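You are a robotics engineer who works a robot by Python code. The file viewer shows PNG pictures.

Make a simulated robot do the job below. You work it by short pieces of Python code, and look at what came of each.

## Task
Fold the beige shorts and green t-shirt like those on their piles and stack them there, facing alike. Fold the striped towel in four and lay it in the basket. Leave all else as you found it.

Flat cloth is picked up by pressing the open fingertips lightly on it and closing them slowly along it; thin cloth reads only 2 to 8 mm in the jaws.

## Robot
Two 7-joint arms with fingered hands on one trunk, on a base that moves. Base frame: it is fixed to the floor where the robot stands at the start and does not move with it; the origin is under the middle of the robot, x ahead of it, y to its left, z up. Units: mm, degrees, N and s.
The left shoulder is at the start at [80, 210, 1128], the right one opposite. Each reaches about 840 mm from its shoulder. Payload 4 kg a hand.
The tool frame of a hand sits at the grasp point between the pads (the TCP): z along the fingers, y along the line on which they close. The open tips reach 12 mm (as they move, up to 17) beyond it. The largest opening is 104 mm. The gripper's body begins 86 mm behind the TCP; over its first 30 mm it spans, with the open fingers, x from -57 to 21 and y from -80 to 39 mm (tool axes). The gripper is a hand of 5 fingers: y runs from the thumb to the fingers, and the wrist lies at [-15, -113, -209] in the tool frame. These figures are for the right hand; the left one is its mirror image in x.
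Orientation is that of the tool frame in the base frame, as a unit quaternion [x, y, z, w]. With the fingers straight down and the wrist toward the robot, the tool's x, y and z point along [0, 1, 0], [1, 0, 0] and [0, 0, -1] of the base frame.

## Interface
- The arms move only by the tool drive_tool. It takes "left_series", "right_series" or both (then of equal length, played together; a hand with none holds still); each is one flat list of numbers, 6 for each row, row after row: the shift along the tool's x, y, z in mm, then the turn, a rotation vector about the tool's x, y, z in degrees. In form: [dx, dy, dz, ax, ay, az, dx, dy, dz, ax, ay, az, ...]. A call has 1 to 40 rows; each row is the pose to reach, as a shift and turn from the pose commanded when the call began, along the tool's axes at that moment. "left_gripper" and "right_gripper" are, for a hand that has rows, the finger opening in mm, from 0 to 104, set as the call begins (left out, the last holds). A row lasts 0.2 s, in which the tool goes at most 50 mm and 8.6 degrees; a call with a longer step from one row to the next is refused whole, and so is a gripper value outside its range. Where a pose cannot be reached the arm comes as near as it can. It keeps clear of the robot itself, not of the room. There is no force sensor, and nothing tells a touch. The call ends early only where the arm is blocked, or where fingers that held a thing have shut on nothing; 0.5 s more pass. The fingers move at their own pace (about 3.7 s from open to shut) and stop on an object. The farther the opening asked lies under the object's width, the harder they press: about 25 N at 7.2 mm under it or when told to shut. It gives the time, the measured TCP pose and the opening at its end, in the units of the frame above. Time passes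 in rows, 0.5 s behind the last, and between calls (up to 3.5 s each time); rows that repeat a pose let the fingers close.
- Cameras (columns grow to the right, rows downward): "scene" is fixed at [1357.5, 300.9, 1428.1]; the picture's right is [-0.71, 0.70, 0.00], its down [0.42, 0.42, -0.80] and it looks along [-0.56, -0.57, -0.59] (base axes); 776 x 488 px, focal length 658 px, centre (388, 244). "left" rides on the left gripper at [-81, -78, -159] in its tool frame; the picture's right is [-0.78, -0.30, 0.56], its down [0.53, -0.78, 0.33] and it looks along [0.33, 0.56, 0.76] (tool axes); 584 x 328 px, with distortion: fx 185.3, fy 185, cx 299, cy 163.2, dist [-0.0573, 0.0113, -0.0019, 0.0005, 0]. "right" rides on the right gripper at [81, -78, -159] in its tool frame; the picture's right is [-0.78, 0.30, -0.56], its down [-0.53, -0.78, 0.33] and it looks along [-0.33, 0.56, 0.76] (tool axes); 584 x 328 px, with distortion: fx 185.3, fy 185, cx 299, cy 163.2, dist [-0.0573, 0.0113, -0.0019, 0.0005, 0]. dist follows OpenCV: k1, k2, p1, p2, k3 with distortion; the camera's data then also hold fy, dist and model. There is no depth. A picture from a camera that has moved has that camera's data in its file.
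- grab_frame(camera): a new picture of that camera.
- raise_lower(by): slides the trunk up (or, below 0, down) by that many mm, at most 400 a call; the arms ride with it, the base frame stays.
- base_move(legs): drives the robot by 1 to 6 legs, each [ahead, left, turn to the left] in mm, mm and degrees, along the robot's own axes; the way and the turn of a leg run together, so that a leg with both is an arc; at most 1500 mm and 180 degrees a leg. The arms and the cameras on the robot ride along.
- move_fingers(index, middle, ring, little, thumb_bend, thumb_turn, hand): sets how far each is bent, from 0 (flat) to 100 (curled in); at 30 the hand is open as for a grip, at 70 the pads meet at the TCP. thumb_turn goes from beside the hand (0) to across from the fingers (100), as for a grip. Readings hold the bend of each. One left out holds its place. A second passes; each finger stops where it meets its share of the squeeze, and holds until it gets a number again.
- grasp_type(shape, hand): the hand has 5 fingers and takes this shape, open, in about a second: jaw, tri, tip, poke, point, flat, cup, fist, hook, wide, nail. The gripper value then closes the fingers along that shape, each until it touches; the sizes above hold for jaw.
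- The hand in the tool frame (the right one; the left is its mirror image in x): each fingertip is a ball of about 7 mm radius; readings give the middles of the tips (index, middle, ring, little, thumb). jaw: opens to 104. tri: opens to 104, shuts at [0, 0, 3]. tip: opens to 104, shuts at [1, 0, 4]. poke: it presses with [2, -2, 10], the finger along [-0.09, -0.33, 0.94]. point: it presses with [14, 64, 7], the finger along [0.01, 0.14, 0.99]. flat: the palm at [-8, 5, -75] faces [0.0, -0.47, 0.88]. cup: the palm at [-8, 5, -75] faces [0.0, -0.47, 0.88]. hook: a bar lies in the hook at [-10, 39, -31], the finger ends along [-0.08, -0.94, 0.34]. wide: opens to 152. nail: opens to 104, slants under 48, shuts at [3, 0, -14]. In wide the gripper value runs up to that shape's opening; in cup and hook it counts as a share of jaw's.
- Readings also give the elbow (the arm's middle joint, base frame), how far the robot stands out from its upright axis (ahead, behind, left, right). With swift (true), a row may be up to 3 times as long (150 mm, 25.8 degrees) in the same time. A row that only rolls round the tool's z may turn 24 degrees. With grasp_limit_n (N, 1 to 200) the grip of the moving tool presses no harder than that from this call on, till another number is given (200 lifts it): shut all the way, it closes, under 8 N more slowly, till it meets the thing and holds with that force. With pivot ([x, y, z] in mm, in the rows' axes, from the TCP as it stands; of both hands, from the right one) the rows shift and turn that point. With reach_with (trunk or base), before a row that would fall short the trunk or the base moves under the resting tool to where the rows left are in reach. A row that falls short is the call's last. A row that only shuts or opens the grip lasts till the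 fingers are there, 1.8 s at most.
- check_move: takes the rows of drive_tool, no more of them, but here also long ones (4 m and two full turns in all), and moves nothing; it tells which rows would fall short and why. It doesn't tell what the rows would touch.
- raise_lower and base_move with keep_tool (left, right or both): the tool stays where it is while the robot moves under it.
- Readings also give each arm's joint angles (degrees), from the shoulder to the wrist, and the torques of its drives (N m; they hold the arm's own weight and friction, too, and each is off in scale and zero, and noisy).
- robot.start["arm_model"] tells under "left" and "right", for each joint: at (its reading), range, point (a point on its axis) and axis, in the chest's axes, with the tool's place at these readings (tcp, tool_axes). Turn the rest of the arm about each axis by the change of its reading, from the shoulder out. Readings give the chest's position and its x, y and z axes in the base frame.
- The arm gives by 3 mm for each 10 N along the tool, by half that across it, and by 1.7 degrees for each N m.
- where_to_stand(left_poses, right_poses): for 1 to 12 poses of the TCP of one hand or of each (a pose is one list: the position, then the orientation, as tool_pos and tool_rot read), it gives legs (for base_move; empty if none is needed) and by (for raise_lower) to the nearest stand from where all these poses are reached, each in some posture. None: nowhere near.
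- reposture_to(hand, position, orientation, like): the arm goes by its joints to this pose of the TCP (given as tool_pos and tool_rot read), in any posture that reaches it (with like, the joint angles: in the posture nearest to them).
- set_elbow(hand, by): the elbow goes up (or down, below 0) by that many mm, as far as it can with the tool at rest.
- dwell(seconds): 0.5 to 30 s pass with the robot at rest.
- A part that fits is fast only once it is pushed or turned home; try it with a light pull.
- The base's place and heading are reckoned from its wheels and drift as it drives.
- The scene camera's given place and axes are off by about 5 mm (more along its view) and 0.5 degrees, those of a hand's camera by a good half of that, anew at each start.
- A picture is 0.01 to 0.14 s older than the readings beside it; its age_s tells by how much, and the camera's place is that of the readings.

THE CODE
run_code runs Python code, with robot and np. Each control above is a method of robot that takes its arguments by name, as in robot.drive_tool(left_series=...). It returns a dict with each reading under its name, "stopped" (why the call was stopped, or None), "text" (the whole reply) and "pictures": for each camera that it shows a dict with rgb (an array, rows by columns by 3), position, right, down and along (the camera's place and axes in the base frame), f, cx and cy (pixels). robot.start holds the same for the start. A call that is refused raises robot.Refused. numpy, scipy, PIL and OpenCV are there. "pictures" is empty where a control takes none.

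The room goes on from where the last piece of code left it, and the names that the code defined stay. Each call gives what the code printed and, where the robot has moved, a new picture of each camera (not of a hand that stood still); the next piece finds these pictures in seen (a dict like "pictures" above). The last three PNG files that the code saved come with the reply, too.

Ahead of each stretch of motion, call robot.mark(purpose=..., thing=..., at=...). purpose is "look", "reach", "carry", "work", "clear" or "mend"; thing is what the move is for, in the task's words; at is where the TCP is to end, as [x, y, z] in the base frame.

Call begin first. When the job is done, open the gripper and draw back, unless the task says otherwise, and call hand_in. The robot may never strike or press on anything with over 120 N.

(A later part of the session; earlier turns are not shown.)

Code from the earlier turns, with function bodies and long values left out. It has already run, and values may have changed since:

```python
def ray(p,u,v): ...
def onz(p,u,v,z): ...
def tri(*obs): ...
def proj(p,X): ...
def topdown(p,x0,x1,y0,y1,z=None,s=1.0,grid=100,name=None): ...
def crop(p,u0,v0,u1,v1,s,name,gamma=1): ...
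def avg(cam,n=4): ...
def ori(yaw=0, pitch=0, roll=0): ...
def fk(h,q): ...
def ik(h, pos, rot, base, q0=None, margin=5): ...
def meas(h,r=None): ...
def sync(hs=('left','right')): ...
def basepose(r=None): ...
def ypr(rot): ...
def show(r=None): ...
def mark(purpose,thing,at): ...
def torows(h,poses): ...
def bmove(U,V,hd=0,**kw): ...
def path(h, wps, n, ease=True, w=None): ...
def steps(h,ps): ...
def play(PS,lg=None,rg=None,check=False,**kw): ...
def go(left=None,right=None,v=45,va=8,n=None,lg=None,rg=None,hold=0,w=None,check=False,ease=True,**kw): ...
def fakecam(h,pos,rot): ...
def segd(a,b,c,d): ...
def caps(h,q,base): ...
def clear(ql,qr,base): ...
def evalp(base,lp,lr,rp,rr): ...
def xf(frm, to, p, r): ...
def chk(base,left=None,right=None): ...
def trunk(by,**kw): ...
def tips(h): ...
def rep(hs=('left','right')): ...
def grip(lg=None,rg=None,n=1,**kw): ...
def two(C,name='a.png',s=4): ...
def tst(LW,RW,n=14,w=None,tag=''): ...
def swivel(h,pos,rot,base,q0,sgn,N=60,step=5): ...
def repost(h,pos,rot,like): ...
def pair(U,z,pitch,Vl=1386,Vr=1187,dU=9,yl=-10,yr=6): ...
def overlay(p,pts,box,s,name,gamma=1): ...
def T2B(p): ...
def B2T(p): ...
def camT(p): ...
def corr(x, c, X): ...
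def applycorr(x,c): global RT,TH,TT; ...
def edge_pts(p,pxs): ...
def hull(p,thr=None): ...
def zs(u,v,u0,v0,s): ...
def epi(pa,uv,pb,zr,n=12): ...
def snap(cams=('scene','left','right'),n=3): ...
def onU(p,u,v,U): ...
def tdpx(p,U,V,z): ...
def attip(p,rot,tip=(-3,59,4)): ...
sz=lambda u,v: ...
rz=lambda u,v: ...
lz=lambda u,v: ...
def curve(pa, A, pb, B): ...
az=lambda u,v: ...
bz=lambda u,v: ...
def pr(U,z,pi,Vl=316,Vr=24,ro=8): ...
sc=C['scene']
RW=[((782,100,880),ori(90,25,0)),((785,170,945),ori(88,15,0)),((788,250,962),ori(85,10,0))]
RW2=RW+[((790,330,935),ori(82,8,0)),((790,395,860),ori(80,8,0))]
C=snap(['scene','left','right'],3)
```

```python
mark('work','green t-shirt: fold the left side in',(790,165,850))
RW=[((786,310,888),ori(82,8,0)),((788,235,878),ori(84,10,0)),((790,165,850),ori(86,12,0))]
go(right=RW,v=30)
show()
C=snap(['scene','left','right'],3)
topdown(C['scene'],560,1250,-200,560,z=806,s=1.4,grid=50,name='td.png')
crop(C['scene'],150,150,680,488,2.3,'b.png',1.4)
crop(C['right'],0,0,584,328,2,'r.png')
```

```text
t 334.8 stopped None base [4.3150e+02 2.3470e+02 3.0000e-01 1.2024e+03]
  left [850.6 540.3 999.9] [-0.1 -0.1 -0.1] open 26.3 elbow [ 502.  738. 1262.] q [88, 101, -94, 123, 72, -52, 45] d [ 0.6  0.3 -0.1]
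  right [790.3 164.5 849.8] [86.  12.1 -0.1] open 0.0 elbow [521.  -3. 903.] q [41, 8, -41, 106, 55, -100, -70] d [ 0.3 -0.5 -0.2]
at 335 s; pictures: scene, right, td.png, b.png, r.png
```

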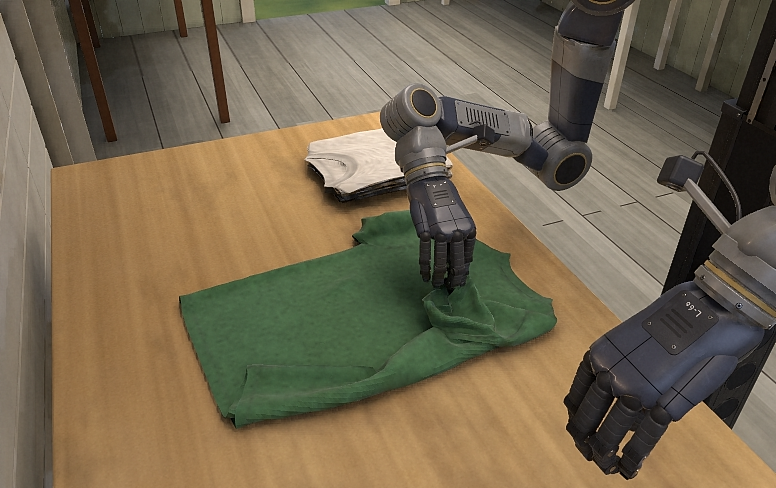

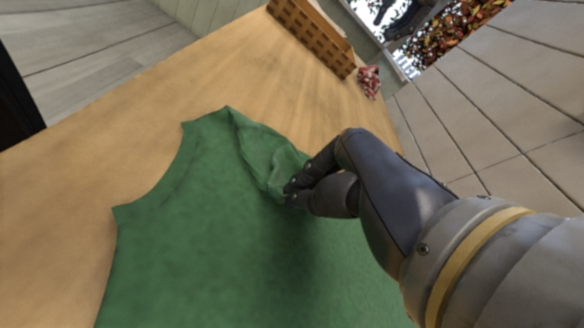

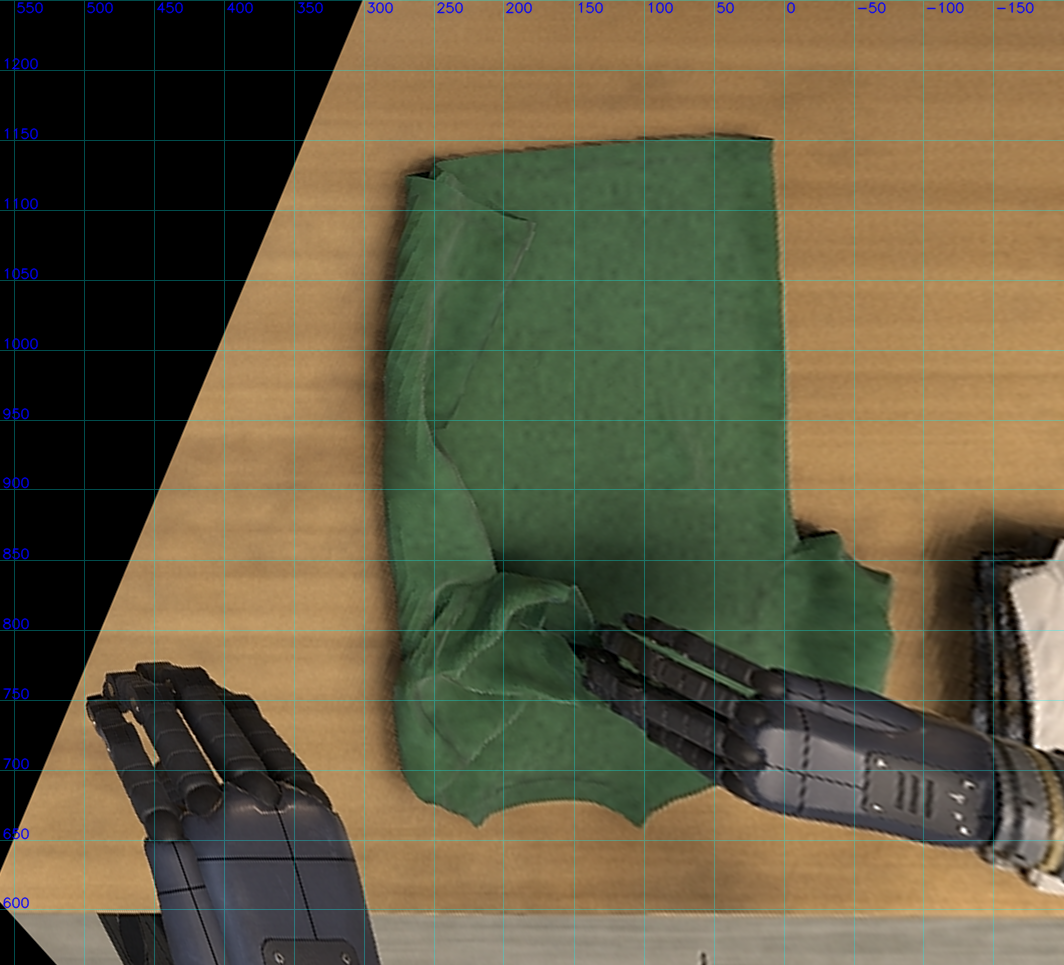

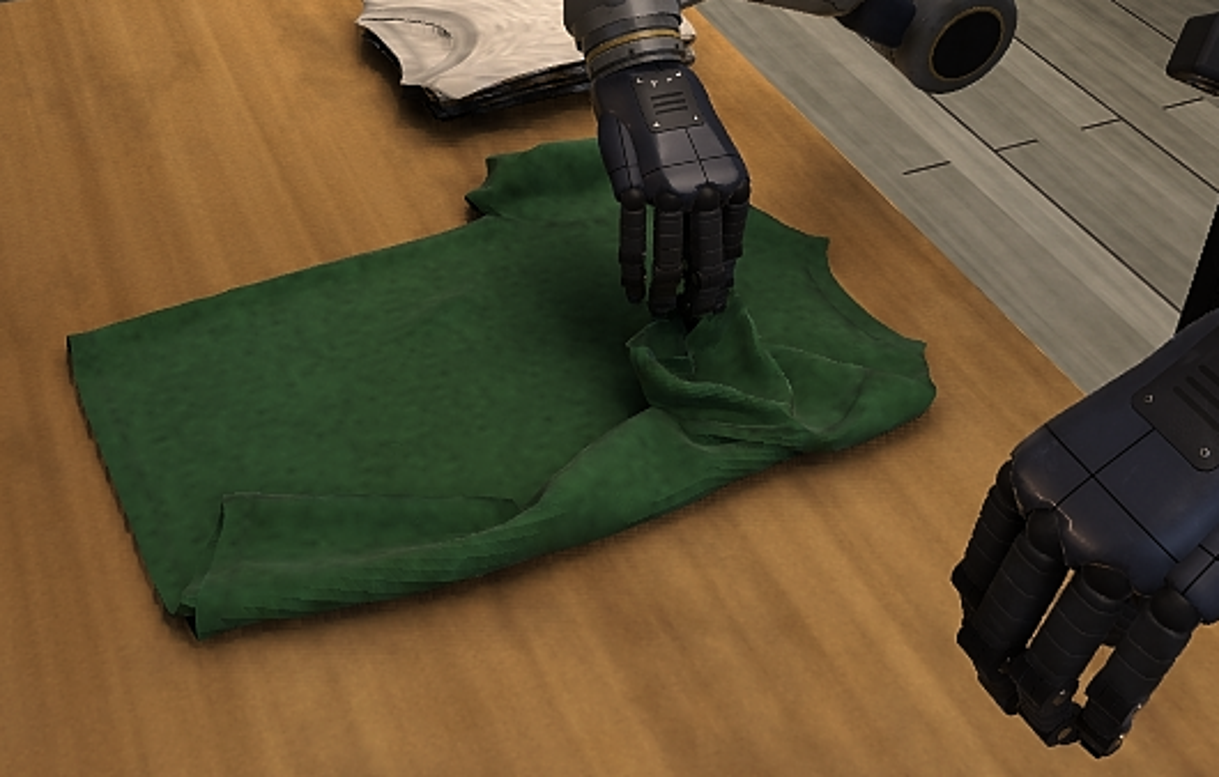

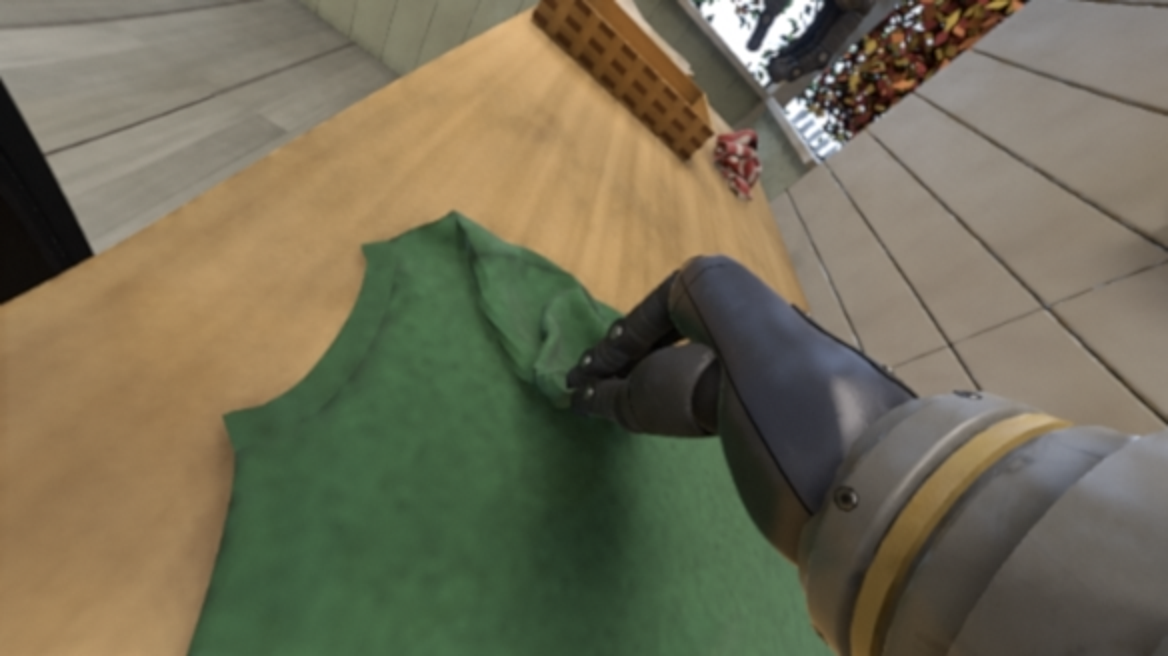

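```python
mark('work','green t-shirt: fold the left side in',(790,127,824))
go(right=[((790,127,824),ori(82,24,0))],v=15,va=5)
show()
C=snap(['scene','left','right'],3)
topdown(C['scene'],560,1250,-200,560,z=806,s=1.4,grid=50,name='td.png')
crop(C['scene'],150,150,680,488,2.3,'b.png',1.4)
crop(C['right'],0,0,584,328,2,'r.png')
```

```text
t 336.0 stopped None base [4.3150e+02 2.3470e+02 3.0000e-01 1.2024e+03]
  left [ 850.7  540.  1000. ] [-0.1 -0.1 -0.1] open 26.3 elbow [ 502.  738. 1262.] q [88, 101, -94, 123, 72, -52, 45] d [ 0.7 -0.   0. ]
  right [789.6 126.7 823.6] [82.  23.9  0. ] open 0.0 elbow [496.  23. 902.] q [50, 1, -32, 98, 63, -102, -86] d [-0.4 -0.3 -0.4]
at 336 s; pictures: scene, right, td.png, b.png, r.png
```

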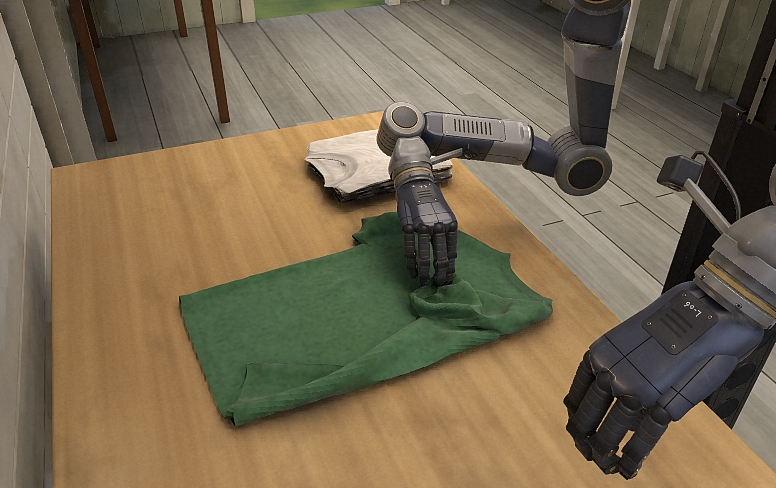

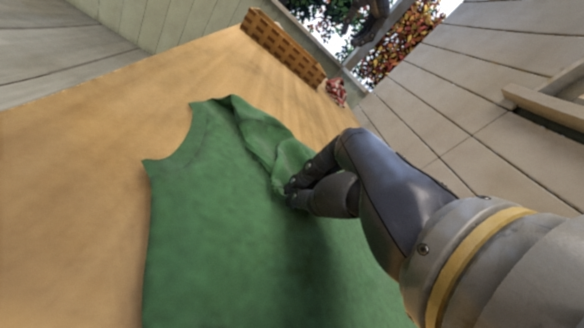

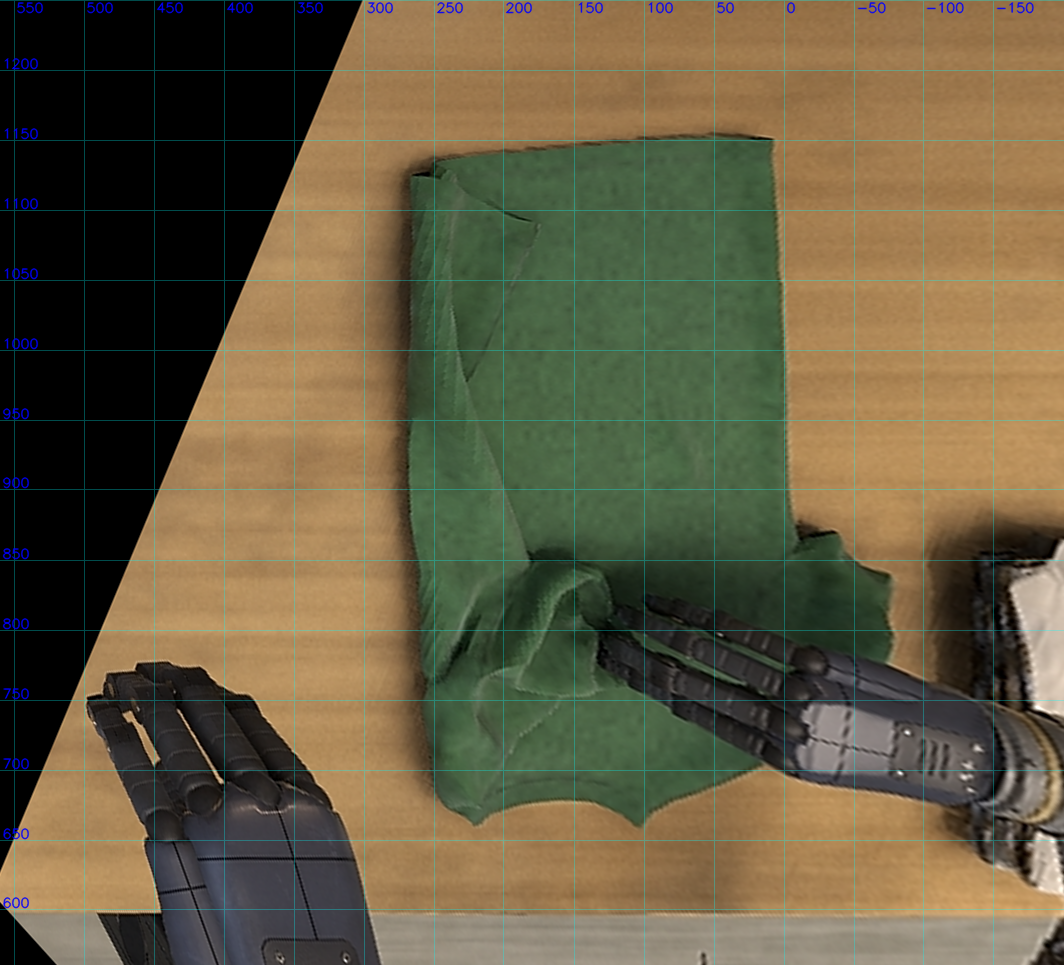

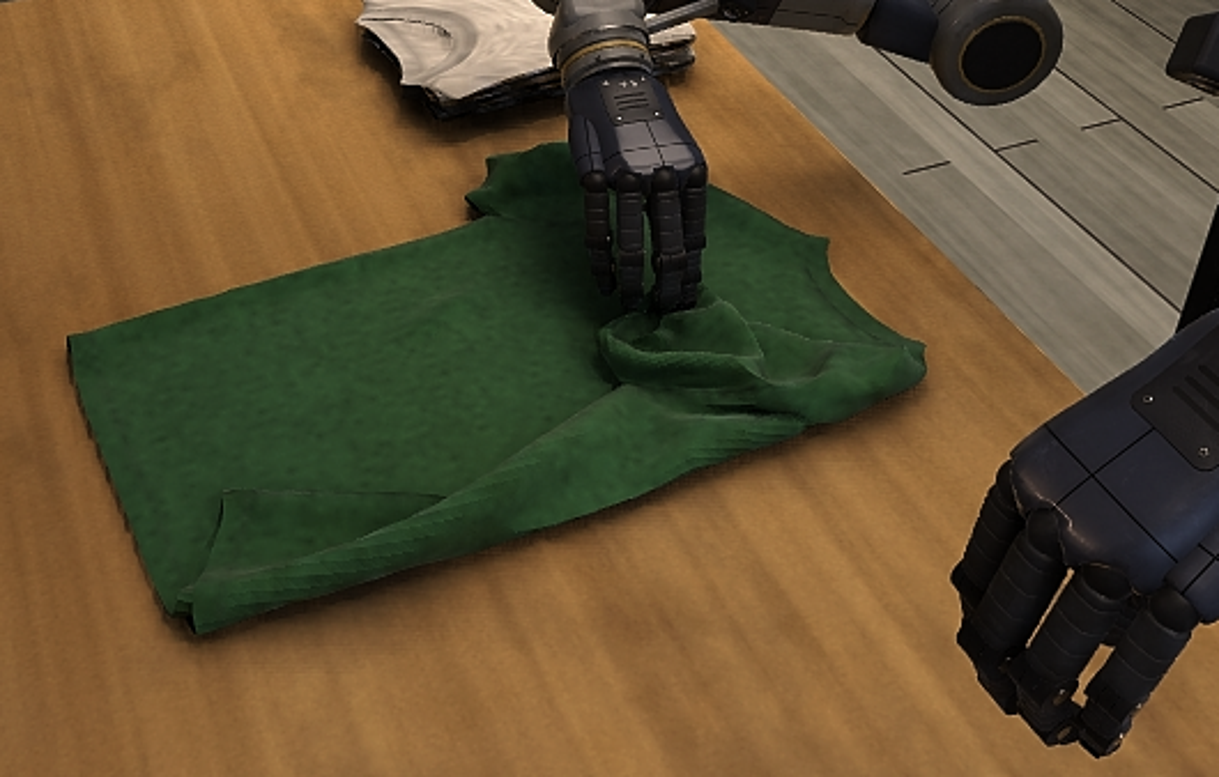

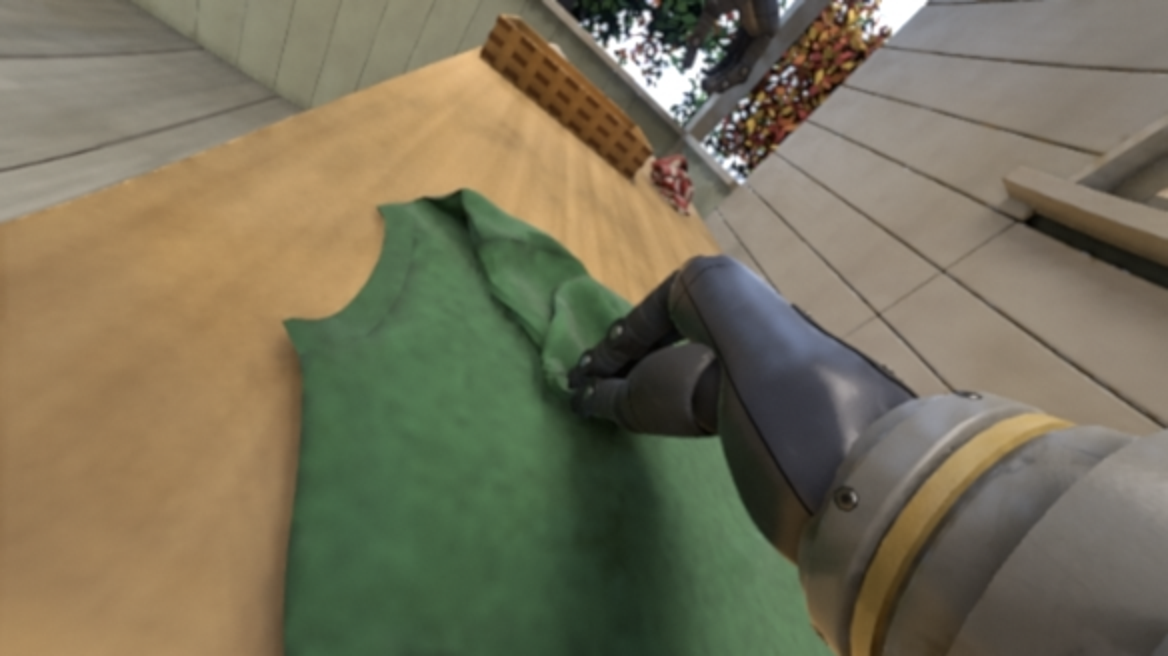

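```python
mark('clear','green t-shirt: let go of the left sleeve',(800,60,920))
go(right=[((790,124,826),ori(82,24,0))],rg=24,n=1,hold=2)
go(right=[((787,100,836),ori(82,24,0)),((790,75,872),ori(80,18,0)),((805,60,925),ori(72,10,0))],v=30,rg=30)
show()
C=snap(['scene','left','right'],3)
topdown(C['scene'],560,1250,-200,560,z=806,s=1.4,grid=50,name='td.png')
crop(C['scene'],300,180,600,400,4,'b.png',1.5)
crop(C['right'],0,0,584,328,2,'r.png')
```

```text
t 339.5 stopped None base [4.3150e+02 2.3470e+02 3.0000e-01 1.2026e+03]
  left [ 850.6  539.9 1000. ] [-0.1 -0.1 -0.1] open 26.3 elbow [ 502.  738. 1262.] q [88, 101, -94, 123, 72, -52, 45] d [ 0.6 -0.1  0. ]
  right [805.1  59.4 923.5] [72.2  9.9  0. ] open 29.4 elbow [551. -41. 912.] q [50, 18, -32, 113, 63, -111, -58] d [ 0.1 -0.6 -1.5]
at 340 s; pictures: scene, right, td.png, b.png, r.png
```

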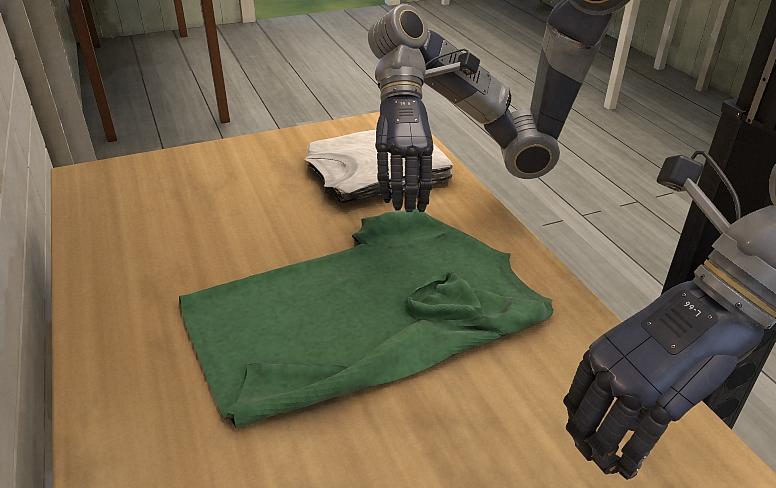

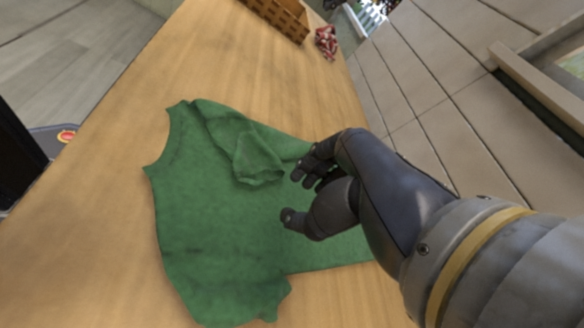

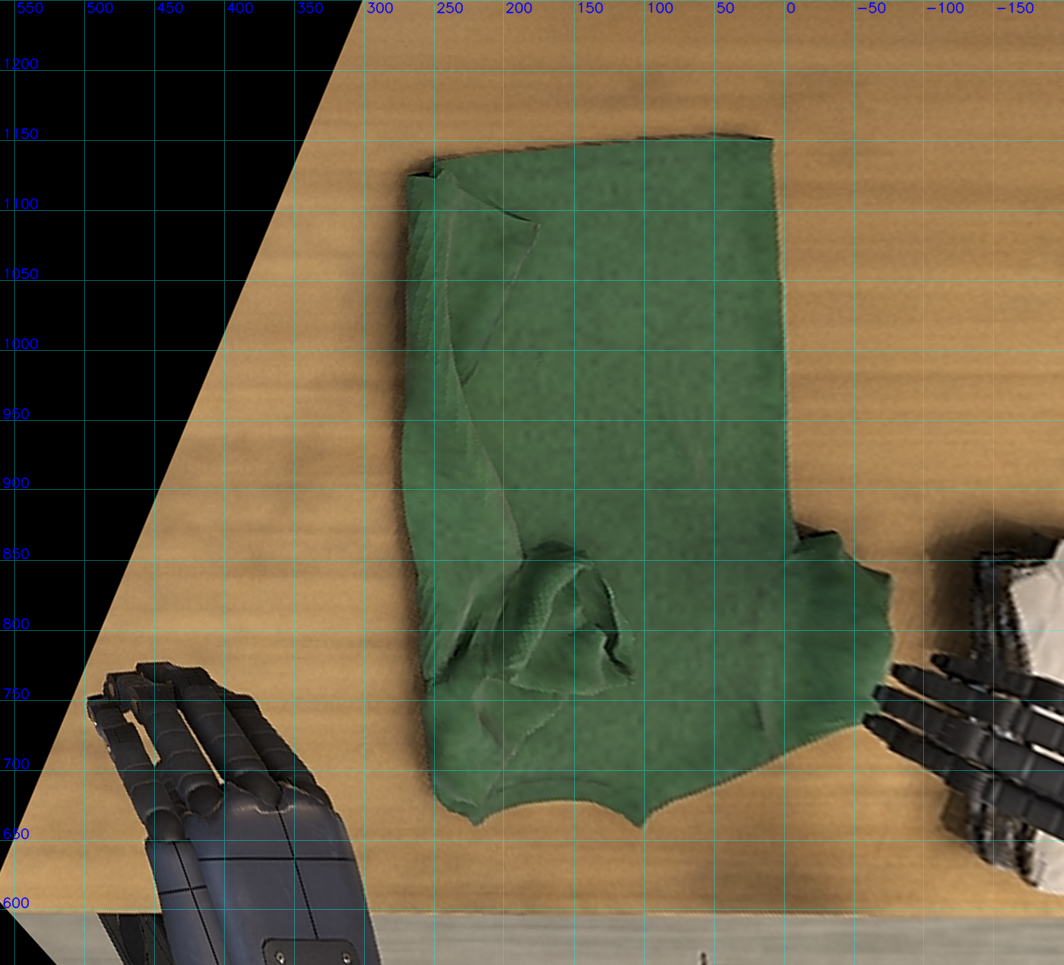

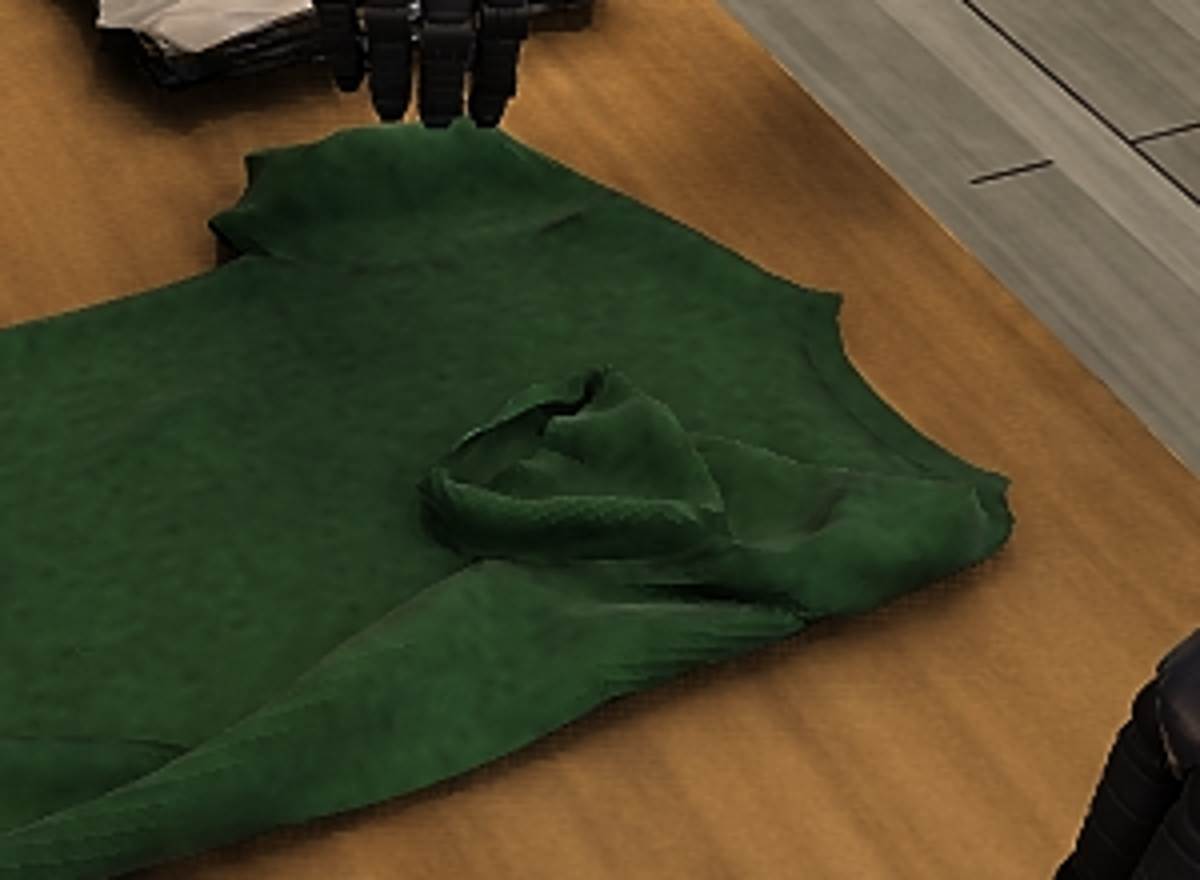

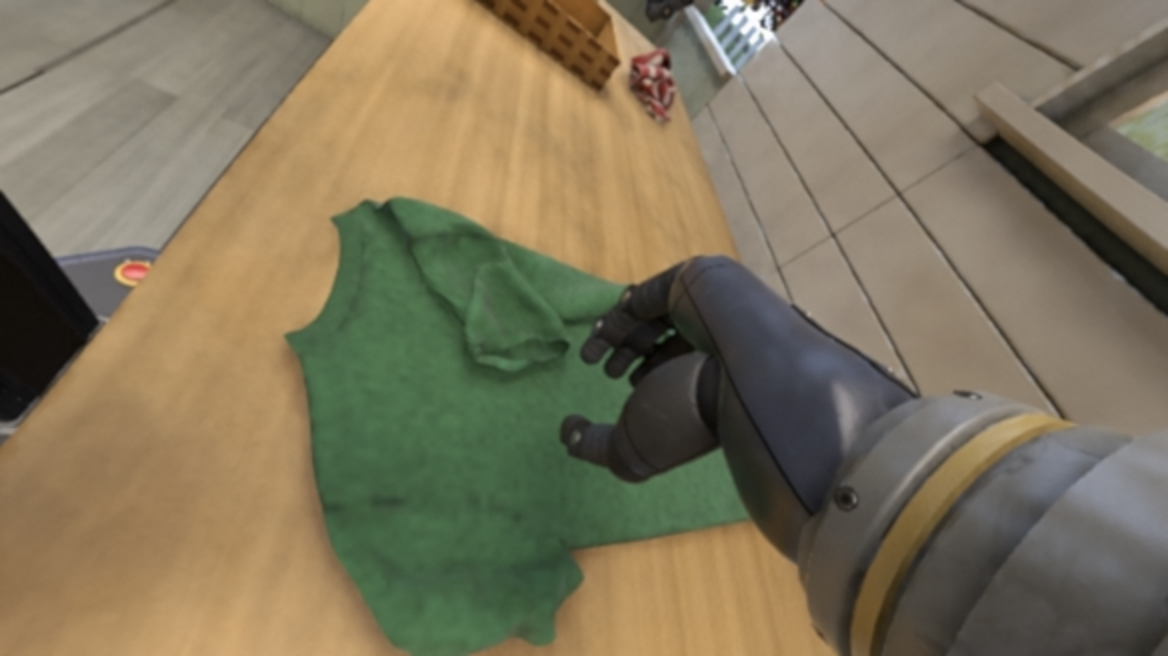

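```python
sc=C['scene'];rc=C['right']
for a,b in [((407.5,300),(282.5,172.5)),((480,310),(242.5,134)),((451,272.5),(237.5,179)),((352.5,235.5),(291,288)),((361.5,219),(275,319))]:
    print(tri((sc,*a),(rc,*b)))
crop(rc,180,90,310,200,8,'r.png',1.0)
crop(sc,390,255,520,345,8,'b.png',1.8)
crop(rc,150,240,310,328,6,'l.png',1.0)
```

```text
(array([856.72054777, 156.97400265, 819.55544775]), [0.8017208987164771, 0.8017208987164935])
(array([773.04532115, 211.72713958, 817.78017213]), [0.11727469408353378, 0.11727469408347564])
(array([774.21561277, 122.65407824, 818.0225334 ]), [1.8439729004686753, 1.8439729004685323])
(array([872.50941303, -24.03776494, 814.22951402]), [0.668273443257387, 0.6682734432572676])
(array([844.66990684, -55.94381931, 818.45231091]), [1.018863510723098, 1.018863510722993])
at 340 s; pictures: r.png, b.png, l.png
```

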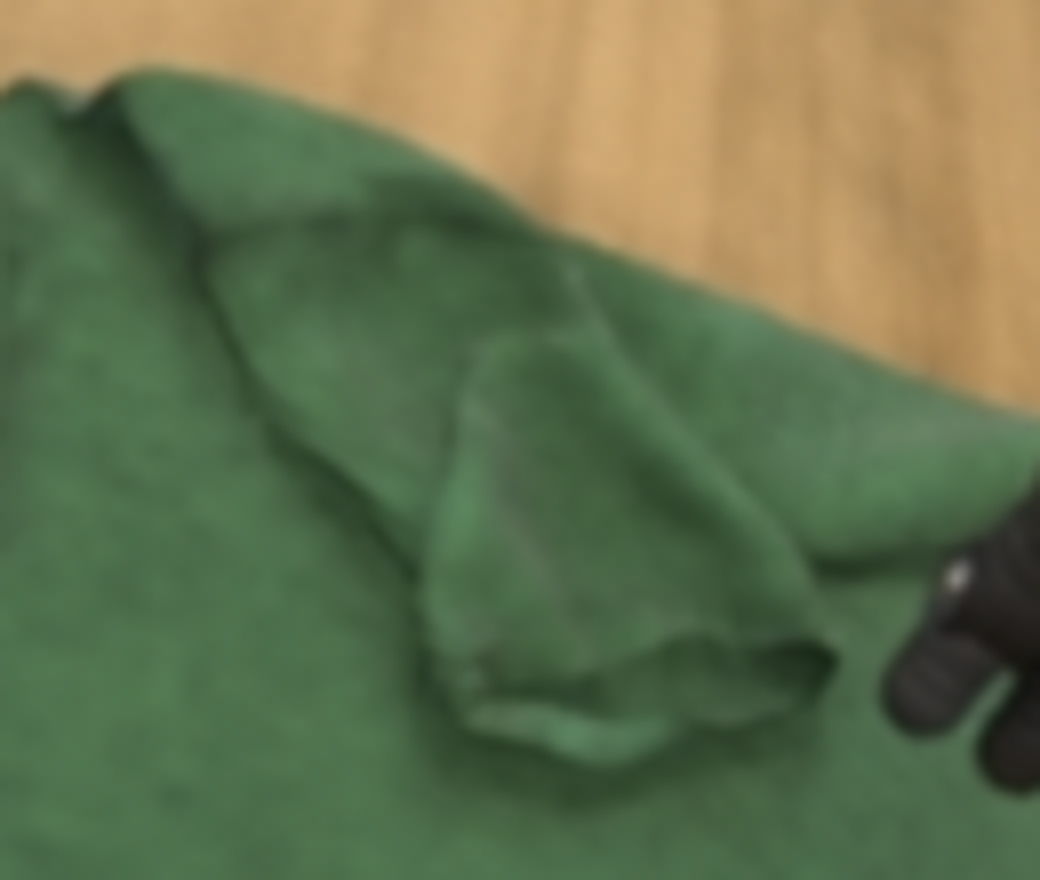

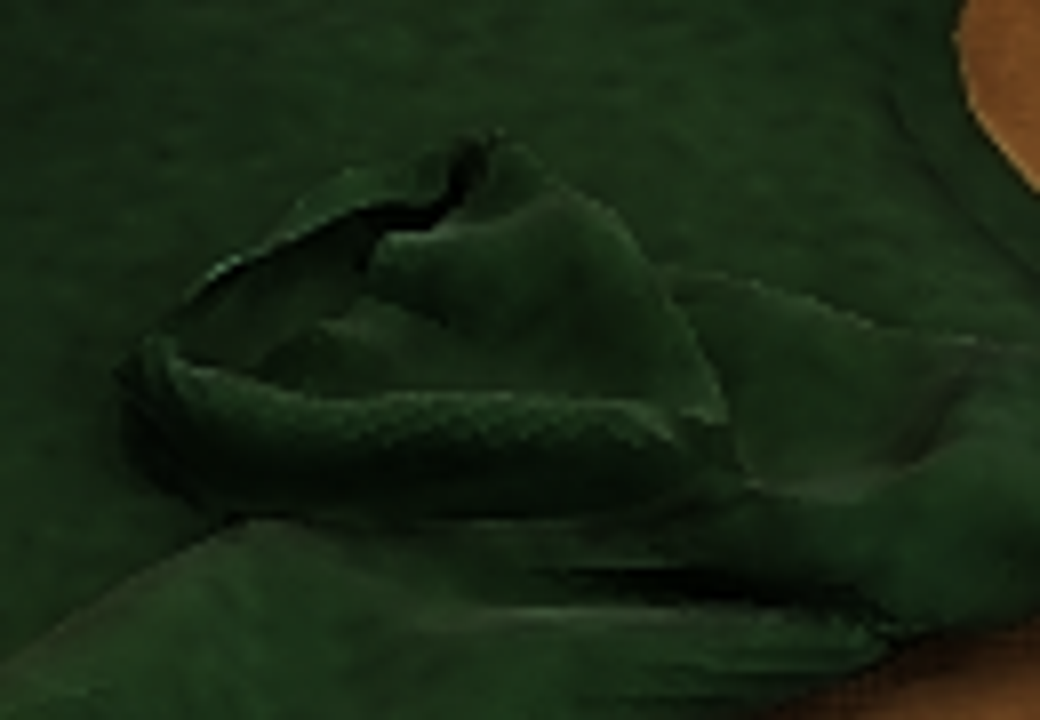

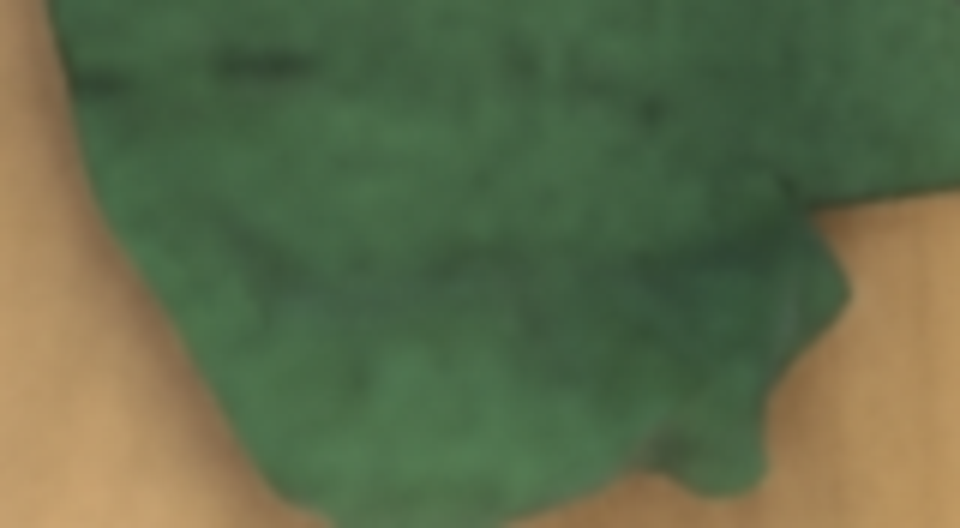

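```python
import itertools
for base in [(440,110,0,1202),(440,80,0,1202),(440,60,10,1202),(440,140,0,1202),(431.5,234.7,0,1202)]:
    print('BASE',base)
    for yaw,p,r in [(30,0,0),(45,0,0),(60,0,0),(75,0,0),(60,0,-15),(75,0,-15)]:
        print('R',yaw,p,r)
        try:
            o=chk(base,right=[((1133,12,810),ori(yaw,p,r)),((1130,125,822),ori(yaw,p,r))])
            if o is not None: print(o)
        except Exception as e: print('err',e)
    for yaw in [-60,-75,-90]:
        print('L',yaw)
        o=chk(base,left=[((790,-55,810),ori(yaw,5,0)),((785,170,835),ori(yaw,5,0))])
        if o is not None: print(o)
```

```text
BASE (440, 110, 0, 1202)
R 30 0 0
(440, 110, 0, 1202) | every row is in reach
R 45 0 0
(440, 110, 0, 1202) | every row is in reach
R 60 0 0
(440, 110, 0, 1202) | right hand would fall short: row 2 (row 2: joint 4 at its end (1 is at the shoulder); short by 19.0 mm and 0.0 degrees; the last pose is in reach with the trunk moved by -50.0 mm; with reach_with the robot looks for a place from which the rows are in reach)
R 75 0 0
(440, 110, 0, 1202) | right hand would fall short: row 1, 2 (row 1: joint 4 at its end (1 is at the shoulder); short by 26.0 mm and 1.0 degrees; no clear posture reaches the last pose from here; it does with the base 100.0 mm ahead and 0.0 to the left; it does with the tool turned by [-17.0, -25.0, 0.0] degrees about the base axes; with reach_with the robot looks for a place from which the rows are in reach)
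R 60 0 -15
(440, 110, 0, 1202) | every row is in reach
R 75 0 -15
(440, 110, 0, 1202) | every row is in reach
L -60
(440, 110, 0, 1202) | every row is in reach
L -75
(440, 110, 0, 1202) | every row is in reach
L -90
(440, 110, 0, 1202) | every row is in reach
BASE (440, 80, 0, 1202)
R 30 0 0
(440, 80, 0, 1202) | every row is in reach
R 45 0 0
(440, 80, 0, 1202) | every row is in reach
R 60 0 0
(440, 80, 0, 1202) | right hand would fall short: row 2 (row 2: joint 4 at its end (1 is at the shoulder); short by 67.0 mm and 0.0 degrees; the last pose is in reach with the trunk moved by -50.0 mm; with reach_with the robot looks for a place from which the rows are in reach)
R 75 0 0
(440, 80, 0, 1202) | right hand would fall short: row 1, 2 (row 1: joint 4 at its end (1 is at the shoulder); short by 27.0 mm and 1.0 degrees; no clear posture reaches the last pose from here; it does with the base 100.0 mm ahead and 0.0 to the left; it does with the tool turned by [-17.0, -25.0, 0.0] degrees about the base axes; with reach_with the robot looks for a place from which the rows are in reach)
R 60 0 -15
(440, 80, 0, 1202) | every row is in reach
R 75 0 -15
(440, 80, 0, 1202) | every row is in reach
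L -60
(440, 80, 0, 1202) | every row is in reach
L -75
(440, 80, 0, 1202) | every row is in reach
L -90
(440, 80, 0, 1202) | every row is in reach
BASE (440, 60, 10, 1202)
R 30 0 0
(440, 60, 10, 1202) | every row is in reach
R 45 0 0
(440, 60, 10, 1202) | every row is in reach
R 60 0 0
(440, 60, 10, 1202) | every row is in reach
R 75 0 0
(440, 60, 10, 1202) | right hand would fall short: row 2 (row 2: joint 4 at its end (1 is at the shoulder); short by 10.0 mm and 0.0 degrees; the last pose is in reach with the trunk moved by -50.0 mm; with reach_with the robot looks for a place from which the rows are in reach)
R 60 0 -15
(440, 60, 10, 1202) | every row is in reach
R 75 0 -15
(440, 60, 10, 1202) | every row is in reach
L -60
(440, 60, 10, 1202) | every row is in reach
L -75
(440, 60, 10, 1202) | every row is in reach
L -90
(440, 60, 10, 1202) | every row is in reach
BASE (440, 140, 0, 1202)
R 30 0 0
(440, 140, 0, 1202) | every row is in reach
R 45 0 0
(440, 140, 0, 1202) | every row is in reach
R 60 0 0
(440, 140, 0, 1202) | every row is in reach
R 75 0 0
(440, 140, 0, 1202) | right hand would fall short: row 1, 2 (row 1: joint 4 at its end (1 is at the shoulder); short by 27.0 mm and 1.0 degrees; no clear posture reaches the last pose from here; it does with the base 100.0 mm ahead and 0.0 to the left; it does with the tool turned by [-17.0, -25.0, 0.0] degrees about the base axes; with reach_with the robot looks for a place from which the rows are in reach)
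R 60 0 -15
(440, 140, 0, 1202) | every row is in reach
R 75 0 -15
(440, 140, 0, 1202) | every row is in reach
L -60
(440, 140, 0, 1202) | every row is in reach
L -75
(440, 140, 0, 1202) | every row is in reach
L -90
(440, 140, 0, 1202) | every row is in reach
BASE (431.5, 234.7, 0, 1202)
R 30 0 0
(431.5, 234.7, 0, 1202) | every row is in reach
R 45 0 0
(431.5, 234.7, 0, 1202) | every row is in reach
R 60 0 0
(431.5, 234.7, 0, 1202) | right hand would fall short: row 1, 2 (row 1: joint 4 at its end (1 is at the shoulder); short by 20.0 mm and 1.0 degrees; another posture of the arm reaches the last pose; with reach_with the robot looks for a place from which the rows are in reach)
R 75 0 0
(431.5, 234.7, 0, 1202) | right hand would fall short: row 1, 2 (row 1: joint 4 at its end (1 is at the shoulder); short by 46.0 mm and 1.0 degrees; no clear posture reaches the last pose from here; it does with the base 100.0 mm ahead and 0.0 to the left; it does with the tool turned by [-17.0, -25.0, 0.0] degrees about the base axes; with reach_with the robot looks for a place from which the rows are in reach)
R 60 0 -15
(431.5, 234.7, 0, 1202) | every row is in reach
R 75 0 -15
(431.5, 234.7, 0, 1202) | every row is in reach
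L -60
(431.5, 234.7, 0, 1202) | left hand would fall short: row 1 (row 1: the arm would meet the other arm; short by 45.0 mm and 4.0 degrees; another posture of the arm reaches the last pose; with reach_with the robot looks for a place from which the rows are in reach)
L -75
(431.5, 234.7, 0, 1202) | left hand would fall short: row 1, 2 (row 1: the arm would meet the other arm; short by 78.0 mm and 10.0 degrees; another posture of the arm reaches the last pose; with reach_with the robot looks for a place from which the rows are in reach)
L -90
(431.5, 234.7, 0, 1202) | left hand would fall short: row 1, 2 (row 1: the arm would meet the other arm; short by 86.0 mm and 12.0 degrees; another posture of the arm reaches the last pose; with reach_with the robot looks for a place from which the rows are in reach)
at 340 s; pictures: scene
```

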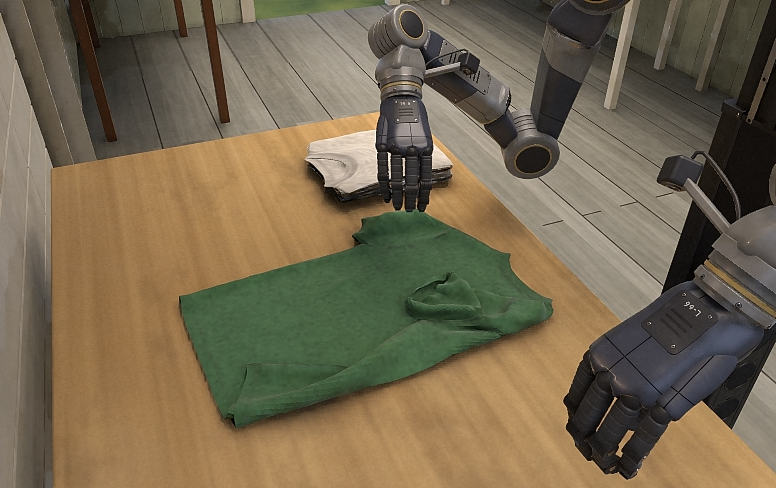

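```python
for base in [(440,90,0,1202),(440,90,8,1202),(440,90,0,1170),(440,70,8,1180),(440,50,12,1190)]:
    print('BASE',base)
    for (y0,r0,y1,r1) in [(75,-12,85,-25),(80,-15,95,-30),(85,-15,100,-35)]:
        print(y0,r0,y1,r1,end=' ')
        chk(base,left=[((790,-45,810),ori(-85,3,0)),((785,60,880),ori(-88,10,0)),((785,170,835),ori(-90,15,0))],
              right=[((1130,25,810),ori(y0,0,r0)),((1130,80,860),ori((y0+y1)/2,0,(r0+r1)/2)),((1130,140,822),ori(y1,0,r1))])
```

```text
BASE (440, 90, 0, 1202)
75 -12 85 -25 (440, 90, 0, 1202) | every row is in reach
80 -15 95 -30 (440, 90, 0, 1202) | every row is in reach
85 -15 100 -35 (440, 90, 0, 1202) | every row is in reach
BASE (440, 90, 8, 1202)
75 -12 85 -25 (440, 90, 8, 1202) | every row is in reach
80 -15 95 -30 (440, 90, 8, 1202) | every row is in reach
85 -15 100 -35 (440, 90, 8, 1202) | every row is in reach
BASE (440, 90, 0, 1170)
75 -12 85 -25 (440, 90, 0, 1170) | every row is in reach
80 -15 95 -30 (440, 90, 0, 1170) | every row is in reach
85 -15 100 -35 (440, 90, 0, 1170) | every row is in reach
BASE (440, 70, 8, 1180)
75 -12 85 -25 (440, 70, 8, 1180) | every row is in reach
80 -15 95 -30 (440, 70, 8, 1180) | every row is in reach
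85 -15 100 -35 (440, 70, 8, 1180) | every row is in reach
BASE (440, 50, 12, 1190)
75 -12 85 -25 (440, 50, 12, 1190) | every row is in reach
80 -15 95 -30 (440, 50, 12, 1190) | every row is in reach
85 -15 100 -35 (440, 50, 12, 1190) | every row is in reach
at 340 s; pictures: scene
```

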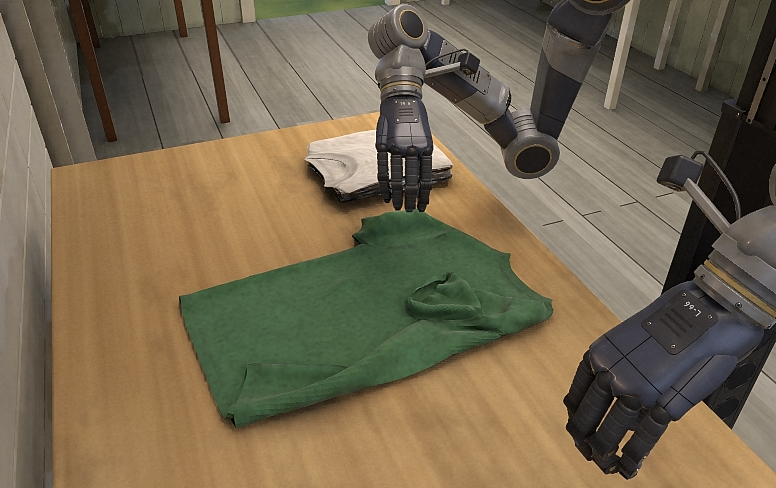

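```python
mark('reach','green t-shirt: right sleeve and right hem corner',(1126,24,848))
bmove(438,90,0)
show()
LW=[((815,200,985),ori(-40,3,0)),((792,20,925),ori(-78,3,0)),((790,-45,860),ori(-88,3,0))]
RW=[((950,-60,935),ori(72,5,-5)),((1090,5,900),ori(80,0,-12)),((1126,24,848),ori(83,0,-14))]
ok=tst(LW,RW,14)
if ok:
    go(left=LW,right=RW,lg=36,rg=30,v=45)
    show()
    C=snap(['scene','left','right'],3)
    two(C)
    topdown(C['scene'],560,1250,-200,560,z=806,s=1.4,grid=50,name='td.png')
```

```text
t 341.3 stopped None base [ 4.3770e+02  8.7400e+01 -1.0000e-01  1.2026e+03]
  left [ 857.7  393.7 1000.4] [-0.2 -0.1  0.1] open 26.3 elbow [ 510.  594. 1262.] q [88, 101, -94, 123, 72, -52, 45] d [0. 0. 0.]
  right [810.6 -86.2 923.4] [71.9 10.1 -0. ] open 29.4 elbow [ 556. -185.  912.] q [50, 18, -32, 113, 63, -111, -58] d [0. 0. 0.]
 every row is in reach
t 345.6 stopped None base [ 4.3770e+02  8.7300e+01 -1.0000e-01  1.2023e+03]
  left [789.8 -44.5 860.3] [-88.2   3.3  -0.1] open 35.0 elbow [ 806.  368. 1156.] q [10, 80, -110, 94, 78, -31, 0] d [-0.2  0.5  0.3]
  right [1126.1   24.8  848.5] [ 82.9  -0.1 -13.8] open 29.4 elbow [ 780. -146. 1059.] q [3, 65, -32, 25, 64, -66, -86] d [0.1 0.8 0.5]
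at 346 s; pictures: scene, right, left, a.png, td.png
```

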